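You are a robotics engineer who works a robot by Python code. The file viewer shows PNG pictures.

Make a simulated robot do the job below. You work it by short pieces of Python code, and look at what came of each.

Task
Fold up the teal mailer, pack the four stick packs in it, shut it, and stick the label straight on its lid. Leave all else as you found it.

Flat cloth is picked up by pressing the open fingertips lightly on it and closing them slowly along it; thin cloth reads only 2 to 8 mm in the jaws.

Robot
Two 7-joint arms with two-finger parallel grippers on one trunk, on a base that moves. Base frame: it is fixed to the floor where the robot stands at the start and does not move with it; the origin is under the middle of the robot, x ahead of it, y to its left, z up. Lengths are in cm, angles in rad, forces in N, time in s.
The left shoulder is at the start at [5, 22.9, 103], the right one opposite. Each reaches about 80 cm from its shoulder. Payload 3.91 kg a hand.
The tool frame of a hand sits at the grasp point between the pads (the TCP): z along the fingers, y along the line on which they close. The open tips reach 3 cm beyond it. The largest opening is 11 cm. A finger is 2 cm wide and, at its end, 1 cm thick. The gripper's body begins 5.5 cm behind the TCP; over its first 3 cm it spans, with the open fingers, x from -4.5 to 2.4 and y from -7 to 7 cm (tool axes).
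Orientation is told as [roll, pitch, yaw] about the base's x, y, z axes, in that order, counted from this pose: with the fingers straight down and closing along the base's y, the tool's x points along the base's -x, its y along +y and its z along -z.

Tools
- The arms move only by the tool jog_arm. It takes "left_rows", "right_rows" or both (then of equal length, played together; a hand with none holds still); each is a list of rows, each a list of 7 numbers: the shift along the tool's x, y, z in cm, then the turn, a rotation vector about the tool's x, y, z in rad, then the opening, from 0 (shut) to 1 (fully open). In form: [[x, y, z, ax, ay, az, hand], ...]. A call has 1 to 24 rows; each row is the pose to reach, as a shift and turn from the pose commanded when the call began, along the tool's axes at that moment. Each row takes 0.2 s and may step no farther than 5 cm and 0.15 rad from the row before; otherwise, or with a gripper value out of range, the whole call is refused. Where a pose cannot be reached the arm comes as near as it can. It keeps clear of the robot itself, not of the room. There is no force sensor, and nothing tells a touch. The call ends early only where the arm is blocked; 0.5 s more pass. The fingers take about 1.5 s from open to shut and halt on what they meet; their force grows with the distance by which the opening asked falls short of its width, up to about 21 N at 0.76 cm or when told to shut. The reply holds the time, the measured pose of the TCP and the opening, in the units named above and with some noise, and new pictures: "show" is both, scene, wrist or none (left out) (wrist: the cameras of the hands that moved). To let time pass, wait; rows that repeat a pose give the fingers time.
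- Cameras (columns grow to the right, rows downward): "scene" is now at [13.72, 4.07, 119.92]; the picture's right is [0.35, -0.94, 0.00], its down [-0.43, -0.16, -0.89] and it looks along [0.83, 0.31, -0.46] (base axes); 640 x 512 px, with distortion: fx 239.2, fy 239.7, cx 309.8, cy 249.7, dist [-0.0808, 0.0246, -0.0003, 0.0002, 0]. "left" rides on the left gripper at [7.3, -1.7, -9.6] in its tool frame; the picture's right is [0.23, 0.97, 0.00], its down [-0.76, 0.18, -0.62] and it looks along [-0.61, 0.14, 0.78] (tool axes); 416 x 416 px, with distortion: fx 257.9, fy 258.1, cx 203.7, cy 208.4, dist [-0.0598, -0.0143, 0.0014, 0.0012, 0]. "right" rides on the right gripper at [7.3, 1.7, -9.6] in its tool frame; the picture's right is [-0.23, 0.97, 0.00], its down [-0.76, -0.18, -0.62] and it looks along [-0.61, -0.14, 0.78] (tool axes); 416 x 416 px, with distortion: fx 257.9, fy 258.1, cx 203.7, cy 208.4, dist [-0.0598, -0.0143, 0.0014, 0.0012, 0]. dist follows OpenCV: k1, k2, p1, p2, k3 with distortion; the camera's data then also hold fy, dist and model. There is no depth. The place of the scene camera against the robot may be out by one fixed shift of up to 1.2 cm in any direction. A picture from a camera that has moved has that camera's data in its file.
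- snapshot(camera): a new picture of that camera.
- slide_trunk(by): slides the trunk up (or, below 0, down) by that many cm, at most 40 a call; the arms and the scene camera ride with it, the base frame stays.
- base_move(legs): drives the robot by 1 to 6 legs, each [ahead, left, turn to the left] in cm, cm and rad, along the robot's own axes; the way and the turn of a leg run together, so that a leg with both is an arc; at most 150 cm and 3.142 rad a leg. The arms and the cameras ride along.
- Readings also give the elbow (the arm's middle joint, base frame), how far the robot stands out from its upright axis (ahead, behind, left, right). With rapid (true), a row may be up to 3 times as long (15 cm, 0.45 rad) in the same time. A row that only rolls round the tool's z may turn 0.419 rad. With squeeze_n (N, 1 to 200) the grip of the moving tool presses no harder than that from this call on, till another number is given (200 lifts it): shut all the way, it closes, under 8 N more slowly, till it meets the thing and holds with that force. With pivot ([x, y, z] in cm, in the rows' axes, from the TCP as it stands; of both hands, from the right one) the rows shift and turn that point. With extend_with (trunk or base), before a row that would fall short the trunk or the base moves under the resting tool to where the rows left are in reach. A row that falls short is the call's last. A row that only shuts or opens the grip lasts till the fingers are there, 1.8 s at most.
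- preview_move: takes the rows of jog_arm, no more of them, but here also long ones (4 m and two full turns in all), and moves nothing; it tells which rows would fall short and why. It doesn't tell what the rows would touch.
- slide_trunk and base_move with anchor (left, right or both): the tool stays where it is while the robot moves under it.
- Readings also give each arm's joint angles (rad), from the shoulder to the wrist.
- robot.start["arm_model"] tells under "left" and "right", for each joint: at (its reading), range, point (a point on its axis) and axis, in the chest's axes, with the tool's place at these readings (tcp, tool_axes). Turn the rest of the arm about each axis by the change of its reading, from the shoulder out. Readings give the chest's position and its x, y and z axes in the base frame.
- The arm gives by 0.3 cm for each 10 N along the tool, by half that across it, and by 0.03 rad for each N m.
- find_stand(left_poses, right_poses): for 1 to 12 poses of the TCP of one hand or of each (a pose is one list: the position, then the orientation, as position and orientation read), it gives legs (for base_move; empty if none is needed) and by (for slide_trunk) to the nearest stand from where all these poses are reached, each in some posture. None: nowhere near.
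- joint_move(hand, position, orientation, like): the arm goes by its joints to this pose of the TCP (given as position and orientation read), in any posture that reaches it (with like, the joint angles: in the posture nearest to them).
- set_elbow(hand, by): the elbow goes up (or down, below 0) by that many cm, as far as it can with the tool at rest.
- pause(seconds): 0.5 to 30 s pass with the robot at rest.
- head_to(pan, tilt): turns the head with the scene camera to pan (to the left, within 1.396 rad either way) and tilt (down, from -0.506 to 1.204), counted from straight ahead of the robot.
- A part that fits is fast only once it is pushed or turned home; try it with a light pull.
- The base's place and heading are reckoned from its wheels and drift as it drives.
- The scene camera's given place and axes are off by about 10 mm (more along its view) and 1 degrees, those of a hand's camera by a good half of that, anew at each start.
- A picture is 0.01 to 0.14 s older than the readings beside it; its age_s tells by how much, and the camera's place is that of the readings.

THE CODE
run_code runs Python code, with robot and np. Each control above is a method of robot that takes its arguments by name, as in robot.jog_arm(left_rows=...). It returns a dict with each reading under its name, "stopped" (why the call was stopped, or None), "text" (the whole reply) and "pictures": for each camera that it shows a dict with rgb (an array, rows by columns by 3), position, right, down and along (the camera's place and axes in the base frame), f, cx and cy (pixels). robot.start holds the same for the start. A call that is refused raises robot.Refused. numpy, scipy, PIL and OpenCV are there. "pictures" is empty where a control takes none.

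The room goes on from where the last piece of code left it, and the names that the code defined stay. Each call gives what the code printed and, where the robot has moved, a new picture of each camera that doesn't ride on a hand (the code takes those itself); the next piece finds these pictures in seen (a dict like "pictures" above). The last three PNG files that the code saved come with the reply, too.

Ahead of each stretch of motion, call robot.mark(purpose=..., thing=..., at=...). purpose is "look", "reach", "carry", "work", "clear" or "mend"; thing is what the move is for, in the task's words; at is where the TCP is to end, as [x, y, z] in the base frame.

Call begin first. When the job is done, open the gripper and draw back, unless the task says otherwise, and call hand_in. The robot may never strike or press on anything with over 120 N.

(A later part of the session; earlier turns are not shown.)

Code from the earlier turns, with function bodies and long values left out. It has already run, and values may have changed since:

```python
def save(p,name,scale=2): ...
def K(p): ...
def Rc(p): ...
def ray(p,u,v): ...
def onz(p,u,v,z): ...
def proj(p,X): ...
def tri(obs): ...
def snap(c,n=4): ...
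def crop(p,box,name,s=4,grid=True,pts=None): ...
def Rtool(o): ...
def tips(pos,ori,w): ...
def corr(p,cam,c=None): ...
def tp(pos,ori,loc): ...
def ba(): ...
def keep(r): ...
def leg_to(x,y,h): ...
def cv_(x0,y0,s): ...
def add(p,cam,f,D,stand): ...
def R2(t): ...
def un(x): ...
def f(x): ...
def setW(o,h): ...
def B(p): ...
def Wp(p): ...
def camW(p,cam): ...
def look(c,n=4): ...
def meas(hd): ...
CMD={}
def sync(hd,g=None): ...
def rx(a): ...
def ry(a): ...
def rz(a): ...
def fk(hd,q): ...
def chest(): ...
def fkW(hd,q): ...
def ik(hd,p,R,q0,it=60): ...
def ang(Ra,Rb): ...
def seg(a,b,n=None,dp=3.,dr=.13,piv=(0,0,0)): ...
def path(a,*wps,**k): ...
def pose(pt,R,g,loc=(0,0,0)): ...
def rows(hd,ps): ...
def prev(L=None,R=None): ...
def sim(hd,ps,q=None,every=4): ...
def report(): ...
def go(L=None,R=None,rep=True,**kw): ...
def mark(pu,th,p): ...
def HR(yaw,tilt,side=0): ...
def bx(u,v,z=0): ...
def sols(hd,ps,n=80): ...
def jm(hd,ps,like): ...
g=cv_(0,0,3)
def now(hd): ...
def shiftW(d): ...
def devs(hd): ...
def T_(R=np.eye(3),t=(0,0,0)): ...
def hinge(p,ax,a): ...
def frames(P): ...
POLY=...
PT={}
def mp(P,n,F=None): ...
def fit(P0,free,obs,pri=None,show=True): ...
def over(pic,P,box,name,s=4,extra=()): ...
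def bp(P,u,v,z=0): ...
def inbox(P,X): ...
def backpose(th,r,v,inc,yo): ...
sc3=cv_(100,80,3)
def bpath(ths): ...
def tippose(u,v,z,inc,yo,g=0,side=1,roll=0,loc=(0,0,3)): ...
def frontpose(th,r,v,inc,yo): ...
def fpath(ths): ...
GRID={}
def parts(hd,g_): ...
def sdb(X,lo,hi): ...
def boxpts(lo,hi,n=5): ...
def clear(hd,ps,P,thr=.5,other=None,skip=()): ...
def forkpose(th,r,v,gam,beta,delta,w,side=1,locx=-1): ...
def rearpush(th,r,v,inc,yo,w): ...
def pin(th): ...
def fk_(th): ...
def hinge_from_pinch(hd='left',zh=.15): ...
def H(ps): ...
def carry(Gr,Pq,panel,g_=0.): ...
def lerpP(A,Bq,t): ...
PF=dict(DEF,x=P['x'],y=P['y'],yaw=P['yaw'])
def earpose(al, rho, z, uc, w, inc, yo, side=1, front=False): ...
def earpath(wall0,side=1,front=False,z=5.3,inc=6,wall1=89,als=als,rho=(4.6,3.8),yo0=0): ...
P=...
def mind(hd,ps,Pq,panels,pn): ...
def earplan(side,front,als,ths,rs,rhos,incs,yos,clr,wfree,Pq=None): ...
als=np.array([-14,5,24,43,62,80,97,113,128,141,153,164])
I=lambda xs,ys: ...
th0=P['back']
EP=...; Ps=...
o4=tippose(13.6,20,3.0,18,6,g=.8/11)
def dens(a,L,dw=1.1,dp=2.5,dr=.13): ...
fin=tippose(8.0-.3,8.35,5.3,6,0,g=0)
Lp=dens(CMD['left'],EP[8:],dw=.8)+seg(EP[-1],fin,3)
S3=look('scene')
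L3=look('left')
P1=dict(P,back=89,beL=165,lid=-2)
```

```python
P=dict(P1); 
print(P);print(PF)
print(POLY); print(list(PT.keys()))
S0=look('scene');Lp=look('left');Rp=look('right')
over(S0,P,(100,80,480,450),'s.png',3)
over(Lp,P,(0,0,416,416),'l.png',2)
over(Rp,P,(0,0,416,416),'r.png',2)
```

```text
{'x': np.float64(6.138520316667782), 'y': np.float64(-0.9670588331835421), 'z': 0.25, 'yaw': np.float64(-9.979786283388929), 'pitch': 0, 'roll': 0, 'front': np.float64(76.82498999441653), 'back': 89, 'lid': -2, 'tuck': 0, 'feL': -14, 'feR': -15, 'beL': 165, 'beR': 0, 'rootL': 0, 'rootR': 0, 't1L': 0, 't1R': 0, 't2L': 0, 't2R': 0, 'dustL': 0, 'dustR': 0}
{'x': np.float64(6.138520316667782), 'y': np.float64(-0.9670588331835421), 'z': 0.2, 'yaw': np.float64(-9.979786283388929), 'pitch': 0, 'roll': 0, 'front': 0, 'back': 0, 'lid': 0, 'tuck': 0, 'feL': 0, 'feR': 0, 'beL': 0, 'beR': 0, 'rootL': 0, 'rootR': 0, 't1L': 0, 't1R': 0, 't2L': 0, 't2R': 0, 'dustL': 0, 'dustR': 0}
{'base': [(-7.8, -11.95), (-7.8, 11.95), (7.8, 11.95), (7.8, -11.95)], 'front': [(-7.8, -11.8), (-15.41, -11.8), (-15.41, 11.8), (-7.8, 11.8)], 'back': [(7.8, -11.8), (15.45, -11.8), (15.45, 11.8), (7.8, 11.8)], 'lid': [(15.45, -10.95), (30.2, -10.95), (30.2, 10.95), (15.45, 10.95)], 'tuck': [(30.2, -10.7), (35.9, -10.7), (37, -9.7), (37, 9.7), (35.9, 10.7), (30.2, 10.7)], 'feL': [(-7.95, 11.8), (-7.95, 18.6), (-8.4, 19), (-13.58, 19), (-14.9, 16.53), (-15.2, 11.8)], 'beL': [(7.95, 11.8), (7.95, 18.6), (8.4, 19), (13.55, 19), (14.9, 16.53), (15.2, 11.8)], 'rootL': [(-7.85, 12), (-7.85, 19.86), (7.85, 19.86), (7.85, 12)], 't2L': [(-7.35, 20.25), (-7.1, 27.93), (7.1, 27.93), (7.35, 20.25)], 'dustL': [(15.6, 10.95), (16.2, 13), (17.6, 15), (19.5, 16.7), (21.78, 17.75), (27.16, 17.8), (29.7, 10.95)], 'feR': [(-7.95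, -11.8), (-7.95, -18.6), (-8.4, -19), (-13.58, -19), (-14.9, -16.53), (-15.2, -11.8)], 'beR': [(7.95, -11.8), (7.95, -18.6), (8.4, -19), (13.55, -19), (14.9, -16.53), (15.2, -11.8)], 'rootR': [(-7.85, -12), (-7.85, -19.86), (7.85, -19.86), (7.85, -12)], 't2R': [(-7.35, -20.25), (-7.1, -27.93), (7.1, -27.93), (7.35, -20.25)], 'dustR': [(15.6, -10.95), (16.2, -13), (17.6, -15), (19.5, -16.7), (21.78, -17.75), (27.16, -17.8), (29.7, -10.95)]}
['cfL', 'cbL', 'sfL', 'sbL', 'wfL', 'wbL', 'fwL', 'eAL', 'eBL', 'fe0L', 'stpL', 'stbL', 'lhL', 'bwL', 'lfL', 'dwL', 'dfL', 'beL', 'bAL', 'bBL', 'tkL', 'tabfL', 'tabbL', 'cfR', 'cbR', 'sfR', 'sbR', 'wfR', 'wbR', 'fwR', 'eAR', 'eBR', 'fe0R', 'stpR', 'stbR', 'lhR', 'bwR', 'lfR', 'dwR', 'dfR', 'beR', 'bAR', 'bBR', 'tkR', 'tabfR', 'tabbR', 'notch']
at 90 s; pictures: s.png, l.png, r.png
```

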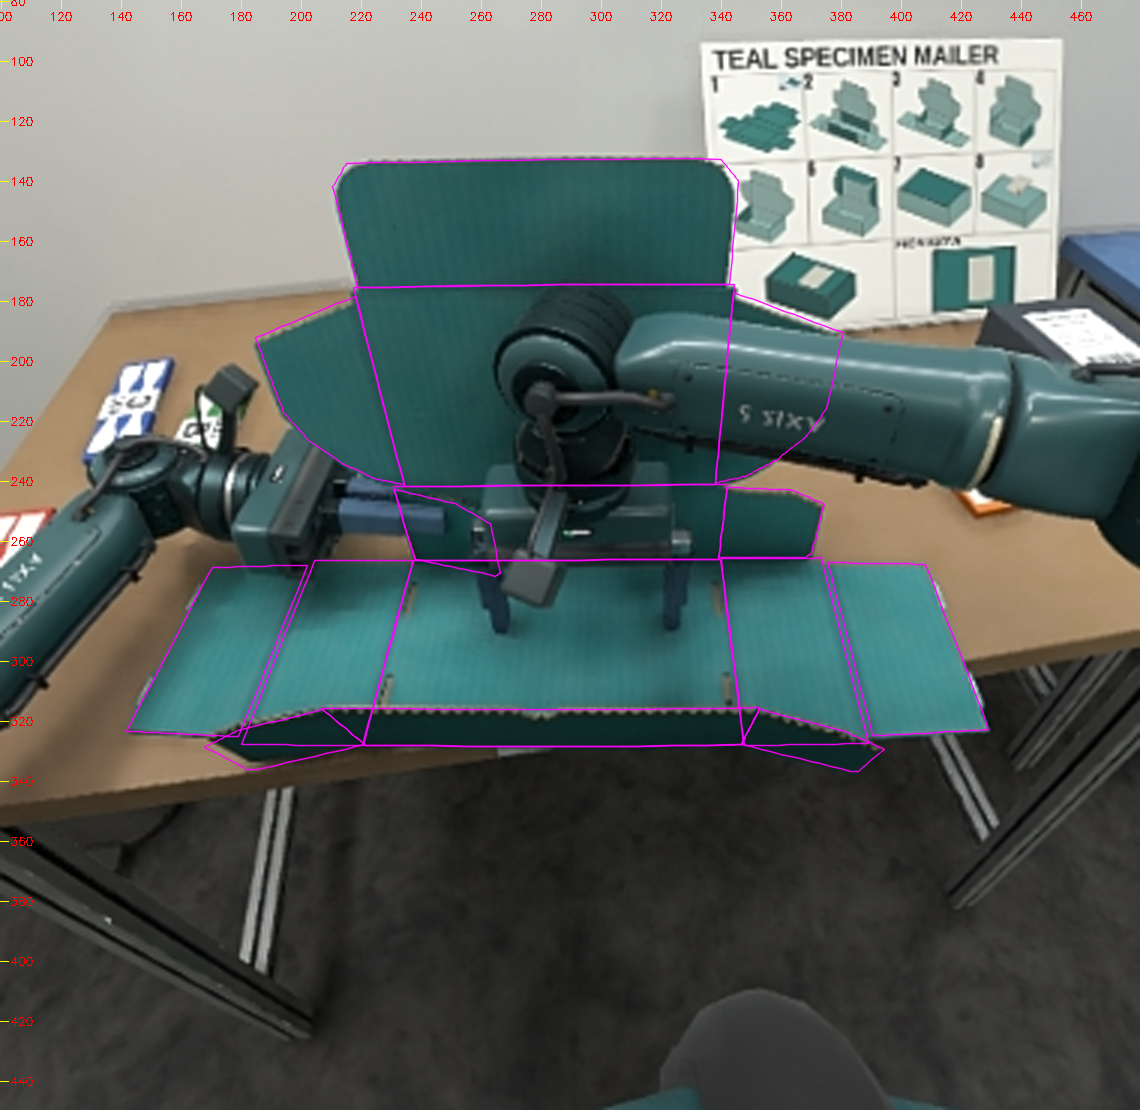

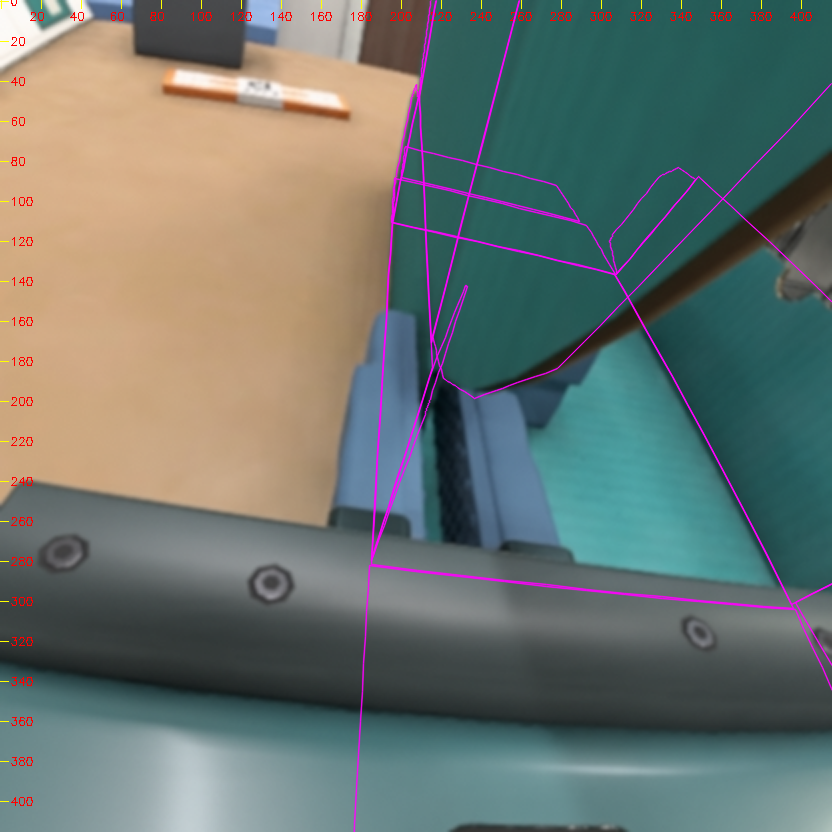

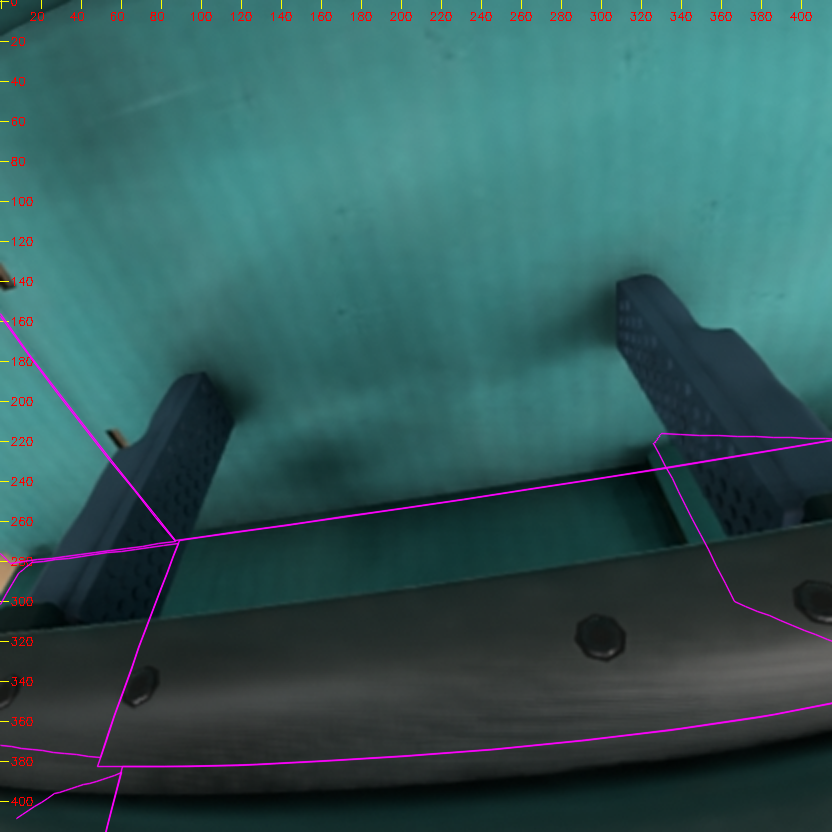

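```python
for n in ['als','ths','rs','rhos','incs','yos','clr','wfree']:
    print(n, globals().get(n))
P['beL']=172
als=[-14,5,24,43,62,80,97,113,128,141,153,164]
ths=[89]*12
rs_=list(np.linspace(4.9,5.1,12)); rhos=[4.6]*6+list(np.linspace(4.5,3.8,6))
incs=[6]*12; yos=[0]*12
clr=[None]*5+[1,.6,.2,.1,0,0,0]; wfree=[.8,1.5,3.2,5.2,7]+[0]*7
E,EP=earplan(-1,False,als,ths,rs_,rhos,incs,yos,clr,wfree,P)
def tipbox(ps,Pq=None):
    return inbox(Pq or PF,ps[0]+ps[1]@np.array([0,0,3.]))
for e,q_ in zip(E,EP):
    print(q_['beR'],tipbox(e).round(2),'w %.1f'%(e[2]*11),clear('right',e,q_,.6,other=CMD['left']))
```

```text
als [-14   5  24  43  62  80  97 113 128 141 153 164]
ths [38, 46, 54, 62, 70, 76]
rs None
rhos None
incs None
yos None
clr None
wfree None
-14 [ 10.59 -16.09   4.92] w 0.8 tip-/beR -0.5, fing-/beR -0.0
5 [  9.47 -16.45   4.96] w 1.5 tip-/beR 0.0, fing-/beR 0.1
24 [  8.79 -16.3    5.01] w 3.2 tip-/beR 0.0
43 [  8.34 -15.62   5.05] w 5.2 tip-/beR 0.1
62 [  8.09 -14.46   5.09] w 7.0 tip-/beR 0.1
80 [  6.08 -13.04   5.12] w 4.3 tip-/beR 0.1
97 [  6.32 -11.66   5.14] w 4.9 tip-/beR 0.1
113 [  6.27 -10.58   5.15] w 4.2 tip+/back 0.3, tip+/beR 0.4, tip-/beR 0.2
128 [ 6.49 -9.68  5.16] w 3.6 tip+/back 0.2, fing+/back 0.5, tip+/beR 0.3, fing+/beR 0.6, tip-/beR 0.1
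141 [ 6.75 -9.05  5.17] w 2.9 tip+/back 0.1, fing+/back 0.1, tip+/beR 0.3, fing+/beR 0.3, tip-/beR 0.1
153 [ 7.08 -8.61  5.17] w 2.2 tip+/back 0.1, fing+/back 0.1, tip+/beR 0.4, fing+/beR 0.3, tip-/beR 0.1
164 [ 7.46 -8.34  5.18] w 1.6 tip+/back 0.2, fing+/back 0.1, tip+/beR 0.5, fing+/beR 0.3, tip-/beR 0.0
at 90 s; pictures: none, as the robot has not moved
```

```python
def earplan2(side,front,als,th,r,rhos,inc,gaps,Pq,yo=0,wmin=.3,roll=0):
    hd='left' if side>0 else 'right';S='L' if side>0 else 'R';wall='front' if front else 'back';ear=('fe' if front else 'be')+S
    sg=-1 if front else 1;ys=sg*side;out=[];Ps=[]
    n=len(als);bc=lambda x:np.broadcast_to(x,(n,))
    for al,th_,r_,rho,inc_,gp,yo_ in zip(als,bc(th),bc(r),bc(rhos),bc(inc),bc(gaps),bc(yo)):
        q_=dict(Pq,**{wall:th_,ear:al});F=frames(q_);M=F[ear];X=(M@[sg*(7.8+r_),side*(11.8+rho),-.27,1])[:3];N=M[:3,2]
        R=HR(side*(90+yo_)+Pq['yaw'],-(90-inc_))@rz(roll)
        cen=X-N*(abs(N@R[:,0])*.9+abs(N@R[:,1])*.45)
        Xw=(F[wall]@[sg*(7.8+r_),side*11,-.15-gp,1])[:3];Nw=F[wall][:3,2]
        d=ys*R[:,1]
        w=max(wmin,((Xw-cen)@Nw)/(d@Nw)-.5)
        out.append(pose(cen,R,w/11,(0,ys*(w/2+.5)*-1,3)) if False else pose(cen+d*(w/2+.5),R,w/11,(0,0,3)));Ps.append(q_)
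    return out,Ps
print(E[3][1].round(2))
```

```text
[[ 0.02  0.98  0.17]
 [ 0.1  -0.17  0.98]
 [ 0.99  0.   -0.1 ]]
at 90 s; pictures: none, as the robot has not moved
```

```python
def earplan2(side,front,als,th,r,rhos,inc,gaps,Pq,yo=0,wmin=.3,roll=0):
    hd='left' if side>0 else 'right';S='L' if side>0 else 'R';wall='front' if front else 'back';ear=('fe' if front else 'be')+S
    sg=-1 if front else 1;ys=sg*side;out=[];Ps=[]
    n=len(als);bc=lambda x:np.broadcast_to(x,(n,))
    for al,th_,r_,rho,inc_,gp,yo_,ro in zip(als,bc(th),bc(r),bc(rhos),bc(inc),bc(gaps),bc(yo),bc(roll)):
        q_=dict(Pq,**{wall:th_,ear:al});F=frames(q_);M=F[ear];X=(M@[sg*(7.8+r_),side*(11.8+rho),-.27,1])[:3];N=M[:3,2]
        R=HR(side*(90+yo_)+Pq['yaw'],-(90-inc_))@rz(ro)
        cen=X-N*(abs(N@R[:,0])*.9+abs(N@R[:,1])*.45)
        Xw=(F[wall]@[sg*(7.8+r_),side*11,-.15-gp,1])[:3];Nw=F[wall][:3,2]
        d=-ys*R[:,1]
        w=max(wmin,((Xw-cen)@Nw)/(d@Nw)-.5)
        out.append(pose(cen+d*(w/2+.5),R,w/11,(0,0,3)));Ps.append(q_)
    return out,Ps
als=[-9,8,25,43,62,80,97,113,128,141,153,164]
E,EP=earplan2(-1,False,als,89,5.1,rhos,6,[1,1,1,1,1,.9,.8,.6,.45,.3,.2,.1],P)
for e,q_ in zip(E,EP):
    print(q_['beR'],tipbox(e).round(2),'w %.1f'%(e[2]*11),clear('right',e,q_,.6,other=CMD['left']))
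a0=CMD['right']
def tp(u,v,z,yaw,tilt,g,side=0,loc=(0,0,3)): return pose(bp(PF,u,v,z),HR(yaw+PF['yaw'],tilt,side),g,loc)
w1=tp(.5,-4,5,-3,0,.8); w2=tp(-.5,-11,10.5,-25,-10,.5); w3=tp(0,-19,10,-60,-40,.2); w4=tp(4,-23,7,-85,-72,.05)
e0=E[0]; w5=(e0[0]+bp(PF,0,-5,.4)-bp(PF,0,0,0),e0[1],e0[2])
A=path(a0,w1,w2,w3,w4,w5,e0,dp=3,dr=.14)
print(len(A))
for i,a in enumerate(A): print(i,tipbox(a).round(1),clear('right',a,P,1.,other=CMD['left']))
sim('right',A+E)
prev(R=A)
```

```text
-9 [  9.96 -16.23   5.12] w 0.3 tip-/beR -0.4, fing-/beR -0.0
8 [  8.76 -16.46   5.15] w 0.6 tip-/beR 0.0, fing-/beR 0.2
25 [  8.07 -16.28   5.17] w 1.9 tip-/beR 0.0
43 [  7.39 -15.62   5.2 ] w 3.3 tip-/beR 0.1
62 [  6.82 -14.46   5.22] w 4.4 tip-/beR 0.1
80 [  6.44 -13.04   5.23] w 5.0 tip-/beR 0.1
97 [  6.36 -11.66   5.23] w 5.0 tip-/beR 0.1
113 [  6.41 -10.58   5.22] w 4.5 tip+/back 0.5, tip-/beR 0.1
128 [ 6.59 -9.68  5.21] w 3.8 tip+/back 0.4, tip+/beR 0.5, tip-/beR 0.1
141 [ 6.82 -9.05  5.2 ] w 3.0 tip+/back 0.2, fing+/back 0.2, tip+/beR 0.4, fing+/beR 0.4, tip-/beR 0.1
153 [ 7.11 -8.61  5.19] w 2.3 tip+/back 0.1, fing+/back 0.1, tip+/beR 0.5, fing+/beR 0.3, tip-/beR 0.1
164 [ 7.4  -8.34  5.18] w 1.5 tip+/back 0.0, fing+/back 0.0, tip+/beR 0.4, fing+/beR 0.2, tip-/beR 0.0
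24
0 [ 1.5 -2.5  1.1] 
1 [ 1.  -3.2  2.9] 
2 [ 0.5 -4.   4.8] 
3 [ 0.2 -5.8  6.2] 
4 [-0.  -7.5  7.5] 
5 [-0.3 -9.3  8.9] wj/tuck 0.4
6 [ -0.5 -11.   10.3] wj/tuck -0.1
7 [ -0.5 -12.3  10.2] body/tuck 0.9
8 [ -0.5 -13.7  10.1] body/dustR 0.4
9 [ -0.4 -15.   10. ] body/dustR -0.2
10 [ -0.3 -16.3   9.9] body/dustR -0.3
11 [ -0.2 -17.7   9.8] body/dustR 0.9
12 [ -0.  -19.    9.8] 
13 [  0.6 -19.6   9.3] 
14 [  1.2 -20.2   8.7] 
15 [  1.9 -20.9   8.2] 
16 [  2.6 -21.5   7.7] 
17 [  3.3 -22.3   7.3] 
18 [  4.  -23.    6.8] 
19 [  6.  -22.4   6.4] 
20 [  8.  -21.8   5.9] 
21 [ 10.  -21.2   5.5] 
22 [ 10.  -18.7   5.3] tip-/beR 0.7
23 [ 10.  -16.2   5.1] tip-/beR 0.7, fing-/beR 0.2
0 err 0.000 [ 1.37  0.14 -1.49  1.46 -1.77  1.6  -1.81] elb [ -7. -30.  23.] wr [ 7. -4. 23.]
4 err 0.000 [ 1.44  0.3  -1.38  1.61 -1.6   1.72 -1.58] elb [ -8. -35.  25.] wr [ 6. -9. 30.]
8 err 0.000 [ 1.38  0.54 -1.24  1.64 -1.38  1.72 -1.38] elb [-12. -42.  24.] wr [  8. -20.  31.]
12 err 0.000 [ 1.19  0.79 -1.09  1.61 -1.15  1.59 -1.27] elb [-18. -47.  21.] wr [  8. -33.  27.]
16 err 0.000 [ 0.93  0.91 -0.96  1.5  -0.91  1.37 -1.43] elb [-23. -49.  18.] wr [  6. -42.  18.]
20 err 0.000 [ 0.79  0.79 -0.86  1.22 -0.68  1.31 -1.62] elb [-23. -47.  14.] wr [  7. -45.  10.]
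24 err 0.000 [ 0.79  0.64 -0.87  1.16 -0.68  1.22 -1.64] elb [-20. -44.  12.] wr [  9. -40.   8.]
28 err 0.000 [ 0.72  0.7  -0.87  1.35 -0.69  1.11 -1.6 ] elb [-23. -45.  11.] wr [  7. -38.   8.]
32 err 0.000 [ 0.73  0.63 -0.91  1.39 -0.74  1.01 -1.56] elb [-21. -43.  10.] wr [  7. -33.   8.]
35 err 0.000 [ 0.76  0.59 -0.93  1.35 -0.75  1.   -1.56] elb [-20. -42.  10.] wr [  8. -32.   8.]
every row is in reach
at 90 s; pictures: scene
```

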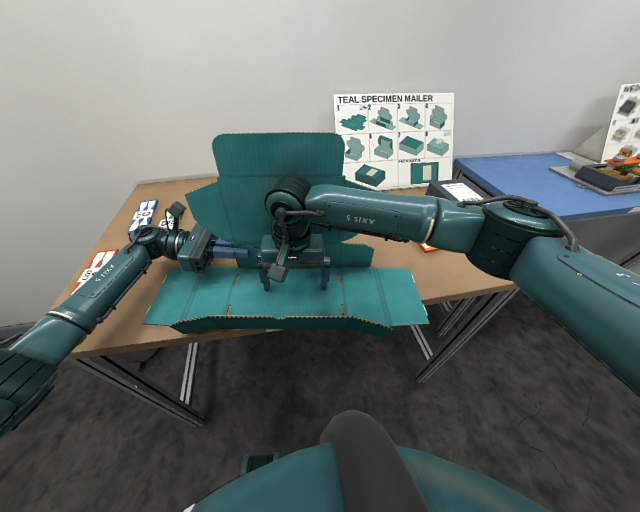

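```python
als=[-13,8,25,43,62,80,97,113,128,141,153,164]
E,EP=earplan2(-1,False,als,89,5.1,rhos,6,[1,1,1,1,1,.9,.8,.6,.45,.3,.2,.1],P)
w1=tp(0,-4.5,3.5,-2,0,.8); w2=tp(-2.2,-11.5,6.5,-22,-10,.5); w3=tp(-2.2,-19,7.5,-60,-42,.2); w4=tp(4,-23,6.5,-85,-72,.05)
e0=E[0]; w5=(e0[0]+bp(PF,0,-5,.4)-bp(PF,0,0,0),e0[1],e0[2])
A=path(a0,w1,w2,w3,w4,w5,e0,dp=3,dr=.145)
print(len(A));bad=0
for i,a in enumerate(A):
    c=clear('right',a,P,.9,other=CMD['left']);print(i,tipbox(a).round(1),c); bad+= bool(c) and i<len(A)-2
if not bad:
    mark('reach','back right ear of the teal mailer',e0[0])
    go(R=A[:-2])
    S0=look('scene');Rp=look('right')
    over(S0,P,(100,80,480,450),'s.png',3);over(Rp,P,(0,0,416,320),'r.png',3)
```

```text
21
0 [ 1.  -3.1  1.3] 
1 [-0.  -4.5  3.3] 
2 [-0.7 -6.9  4.3] 
3 [-1.5 -9.2  5.3] 
4 [ -2.2 -11.5   6.3] 
5 [ -2.3 -12.8   6.4] wj/dustR 0.7
6 [ -2.3 -14.    6.5] wj/dustR 0.9
7 [ -2.4 -15.3   6.7] body/dustR 0.6
8 [ -2.3 -16.5   6.9] 
9 [ -2.3 -17.7   7.1] 
10 [ -2.2 -19.    7.3] 
11 [ -1.  -19.7   7.1] 
12 [  0.2 -20.5   6.8] 
13 [  1.4 -21.3   6.6] 
14 [  2.7 -22.1   6.5] 
15 [  4.  -23.    6.3] 
16 [  6.1 -22.4   6. ] 
17 [  8.2 -21.7   5.8] 
18 [ 10.3 -21.1   5.5] 
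19 [ 10.3 -18.6   5.3] 
20 [ 10.3 -16.1   5.1] fing-/beR 0.5
at 90 s; pictures: none, as the robot has not moved
```

```python
w1=tp(-.3,-4.5,3.5,-2,0,.8); w2=tp(-3.2,-11.5,6.5,-20,-10,.5); w3=tp(-3,-19,7.5,-58,-42,.2)
A=path(a0,w1,w2,w3,w4,w5,e0,dp=3,dr=.145)
print(len(A));bad=0
for i,a in enumerate(A):
    c=clear('right',a,P,.9,other=CMD['left']);print(i,tipbox(a).round(1),c); bad+= bool(c) and i<len(A)-2
if not bad:
    mark('reach','back right ear of the teal mailer',e0[0])
    go(R=A[:-2])
    S0=look('scene');Rp=look('right')
    over(S0,P,(100,80,480,450),'s.png',3);over(Rp,P,(0,0,416,320),'r.png',3)
```

```text
21
0 [ 0.8 -3.1  1.3] 
1 [-0.3 -4.5  3.3] 
2 [-1.3 -6.9  4.3] 
3 [-2.2 -9.2  5.3] 
4 [ -3.2 -11.5   6.3] 
5 [ -3.3 -12.8   6.4] 
6 [ -3.3 -14.    6.5] 
7 [ -3.3 -15.3   6.7] 
8 [ -3.2 -16.5   6.9] 
9 [ -3.1 -17.7   7.1] 
10 [ -3.  -19.    7.3] 
11 [ -1.7 -19.7   7.1] 
12 [ -0.3 -20.5   6.8] 
13 [  1.1 -21.3   6.6] 
14 [  2.5 -22.1   6.5] 
15 [  4.  -23.    6.3] 
16 [  6.1 -22.4   6. ] 
17 [  8.2 -21.7   5.8] 
18 [ 10.3 -21.1   5.5] 
19 [ 10.3 -18.6   5.3] 
20 [ 10.3 -16.1   5.1] fing-/beR 0.5
left tcp [15.66  8.79  6.03] dev [-0.03 -0.07  0.42] rot [ 0.11 -0.05 -0.72] w 0.77 q [0.665, 0.635, -0.602, 1.185, -0.85, 1.396, -1.566] elb [-9. 36. 10.]
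right tcp [ 11.95 -26.62   6.11] dev [-0.12 -0.14  0.08] rot [-0.35  0.03  0.  ] w 0.35 q [0.812, 0.717, -0.866, 1.101, -0.635, 1.325, -1.672] elb [-21. -45.  13.]
clock 94.0 chest [-37.69   0.12  28.82]
at 94 s; pictures: scene, s.png, r.png
```

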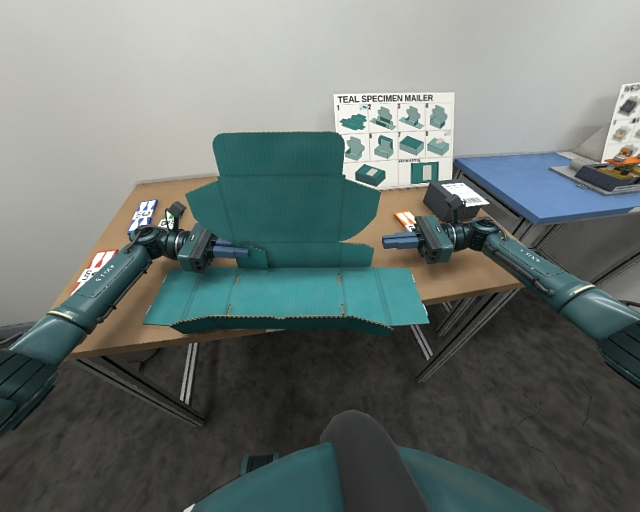

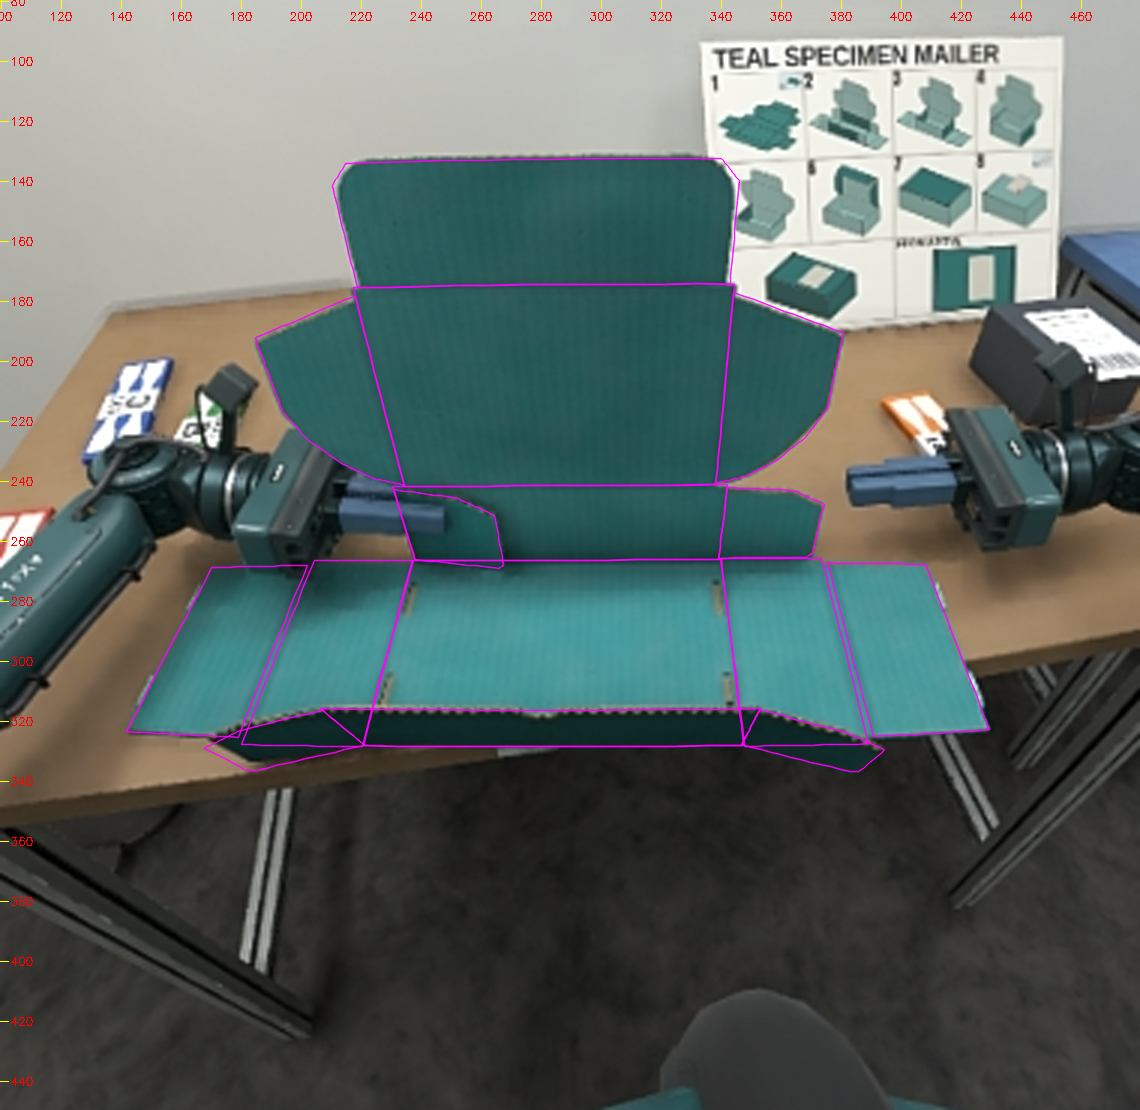

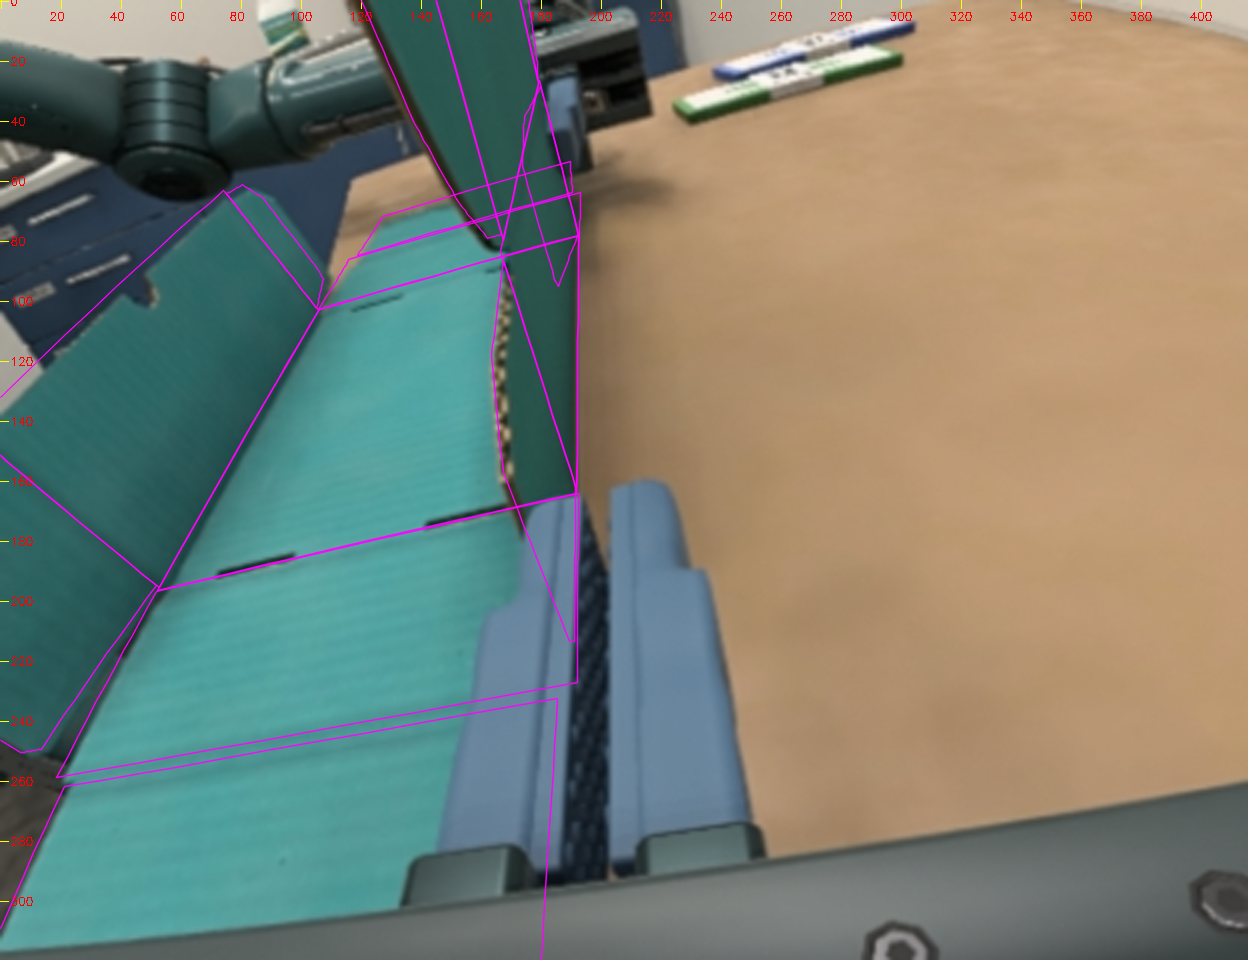

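```python
mark('work','fold back right ear of the teal mailer',E[-1][0])
go(R=A[-2:]+dens(e0,E[1:9]))
P['beR']=128
S0=look('scene');Rp=look('right')
over(S0,P,(100,80,480,450),'s.png',3);over(Rp,P,(0,0,416,320),'r.png',3)
```

```text
left tcp [15.69  8.76  6.01] dev [ 0.  -0.1  0.4] rot [-0.07 -0.09 -0.78] w 0.76 q [0.665, 0.634, -0.602, 1.182, -0.85, 1.398, -1.567] elb [-9. 36. 10.]
right tcp [ 10.34 -14.71   5.87] dev [-0.09 -0.12  0.14] rot [-0.31  0.21  0.05] w 3.75 q [0.754, 0.651, -0.948, 1.398, -0.71, 0.991, -1.567] elb [-21. -43.  11.]
clock 97.0 chest [-37.66   0.11  28.85]
at 97 s; pictures: scene, s.png, r.png
```

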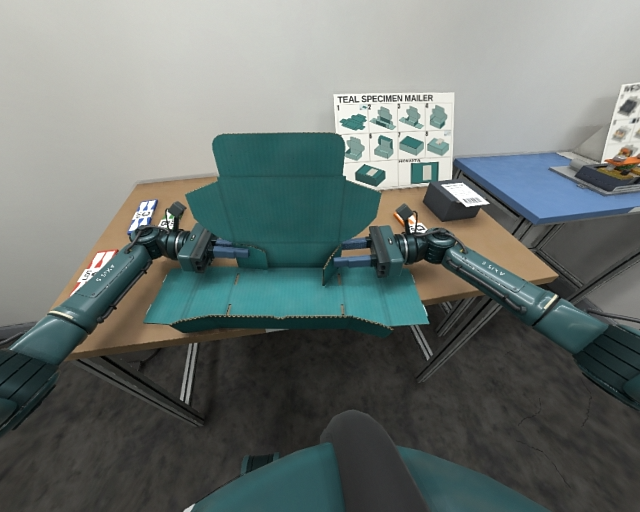

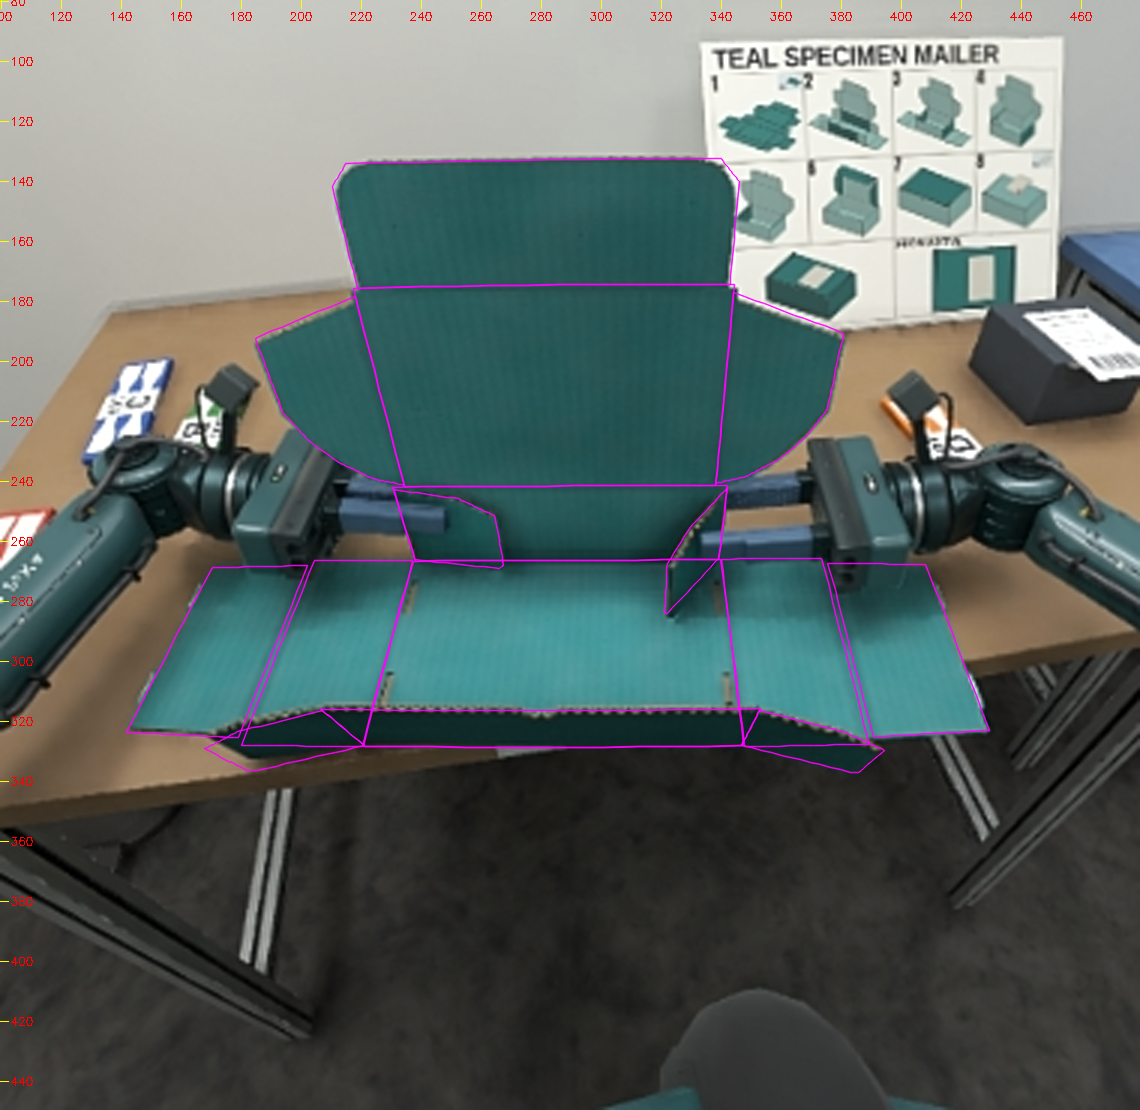

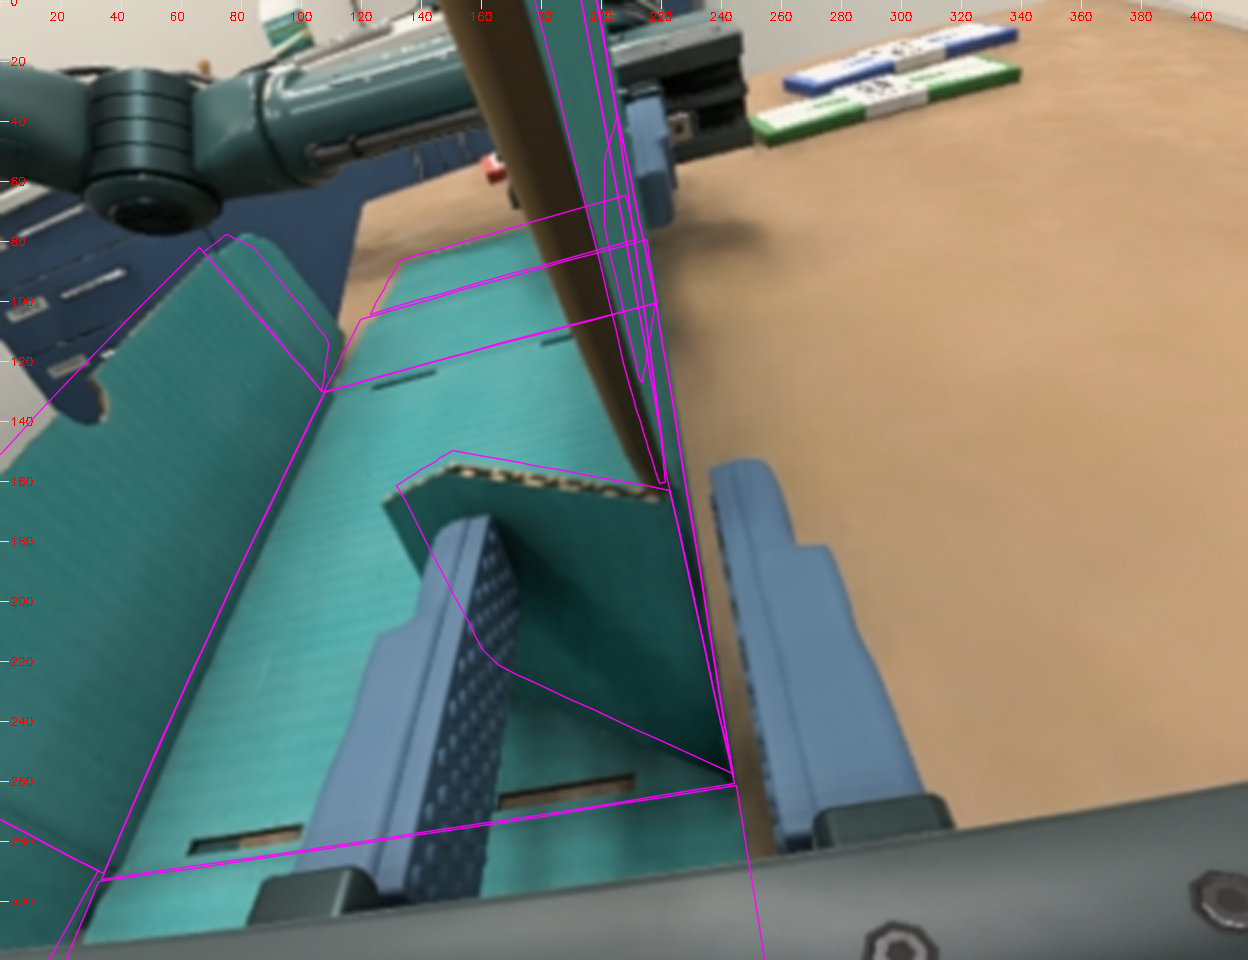

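```python
pin=tippose(7.55,8.35,5.18,6,0,g=0,side=-1)
go(R=dens(E[8],E[9:])+[(pin[0],pin[1],.06),pin])
devs('right')
P['beR']=174
S0=look('scene');Rp=look('right')
over(S0,P,(100,80,480,450),'s.png',3);over(Rp,P,(0,0,416,320),'r.png',3)
```

```text
left tcp [15.63  8.81  6.  ] dev [-0.05 -0.05  0.39] rot [-0.03 -0.19 -0.9 ] w 0.75 q [0.665, 0.635, -0.602, 1.182, -0.85, 1.4, -1.571] elb [-9. 36. 10.]
right tcp [ 11.43 -13.53   5.81] dev [-0.18 -0.09  0.32] rot [-0.09  0.16  0.11] w 0.67 q [0.775, 0.6, -0.956, 1.346, -0.721, 0.995, -1.571] elb [-20. -42.  11.]
clock 98.6 chest [-37.7    0.12  28.85]
right dev read [-0.18 -0.09  0.32] cam [-0.21 -0.17  0.25] fk [-0.09 -0.07  0.3 ]
at 99 s; pictures: scene, s.png, r.png
```

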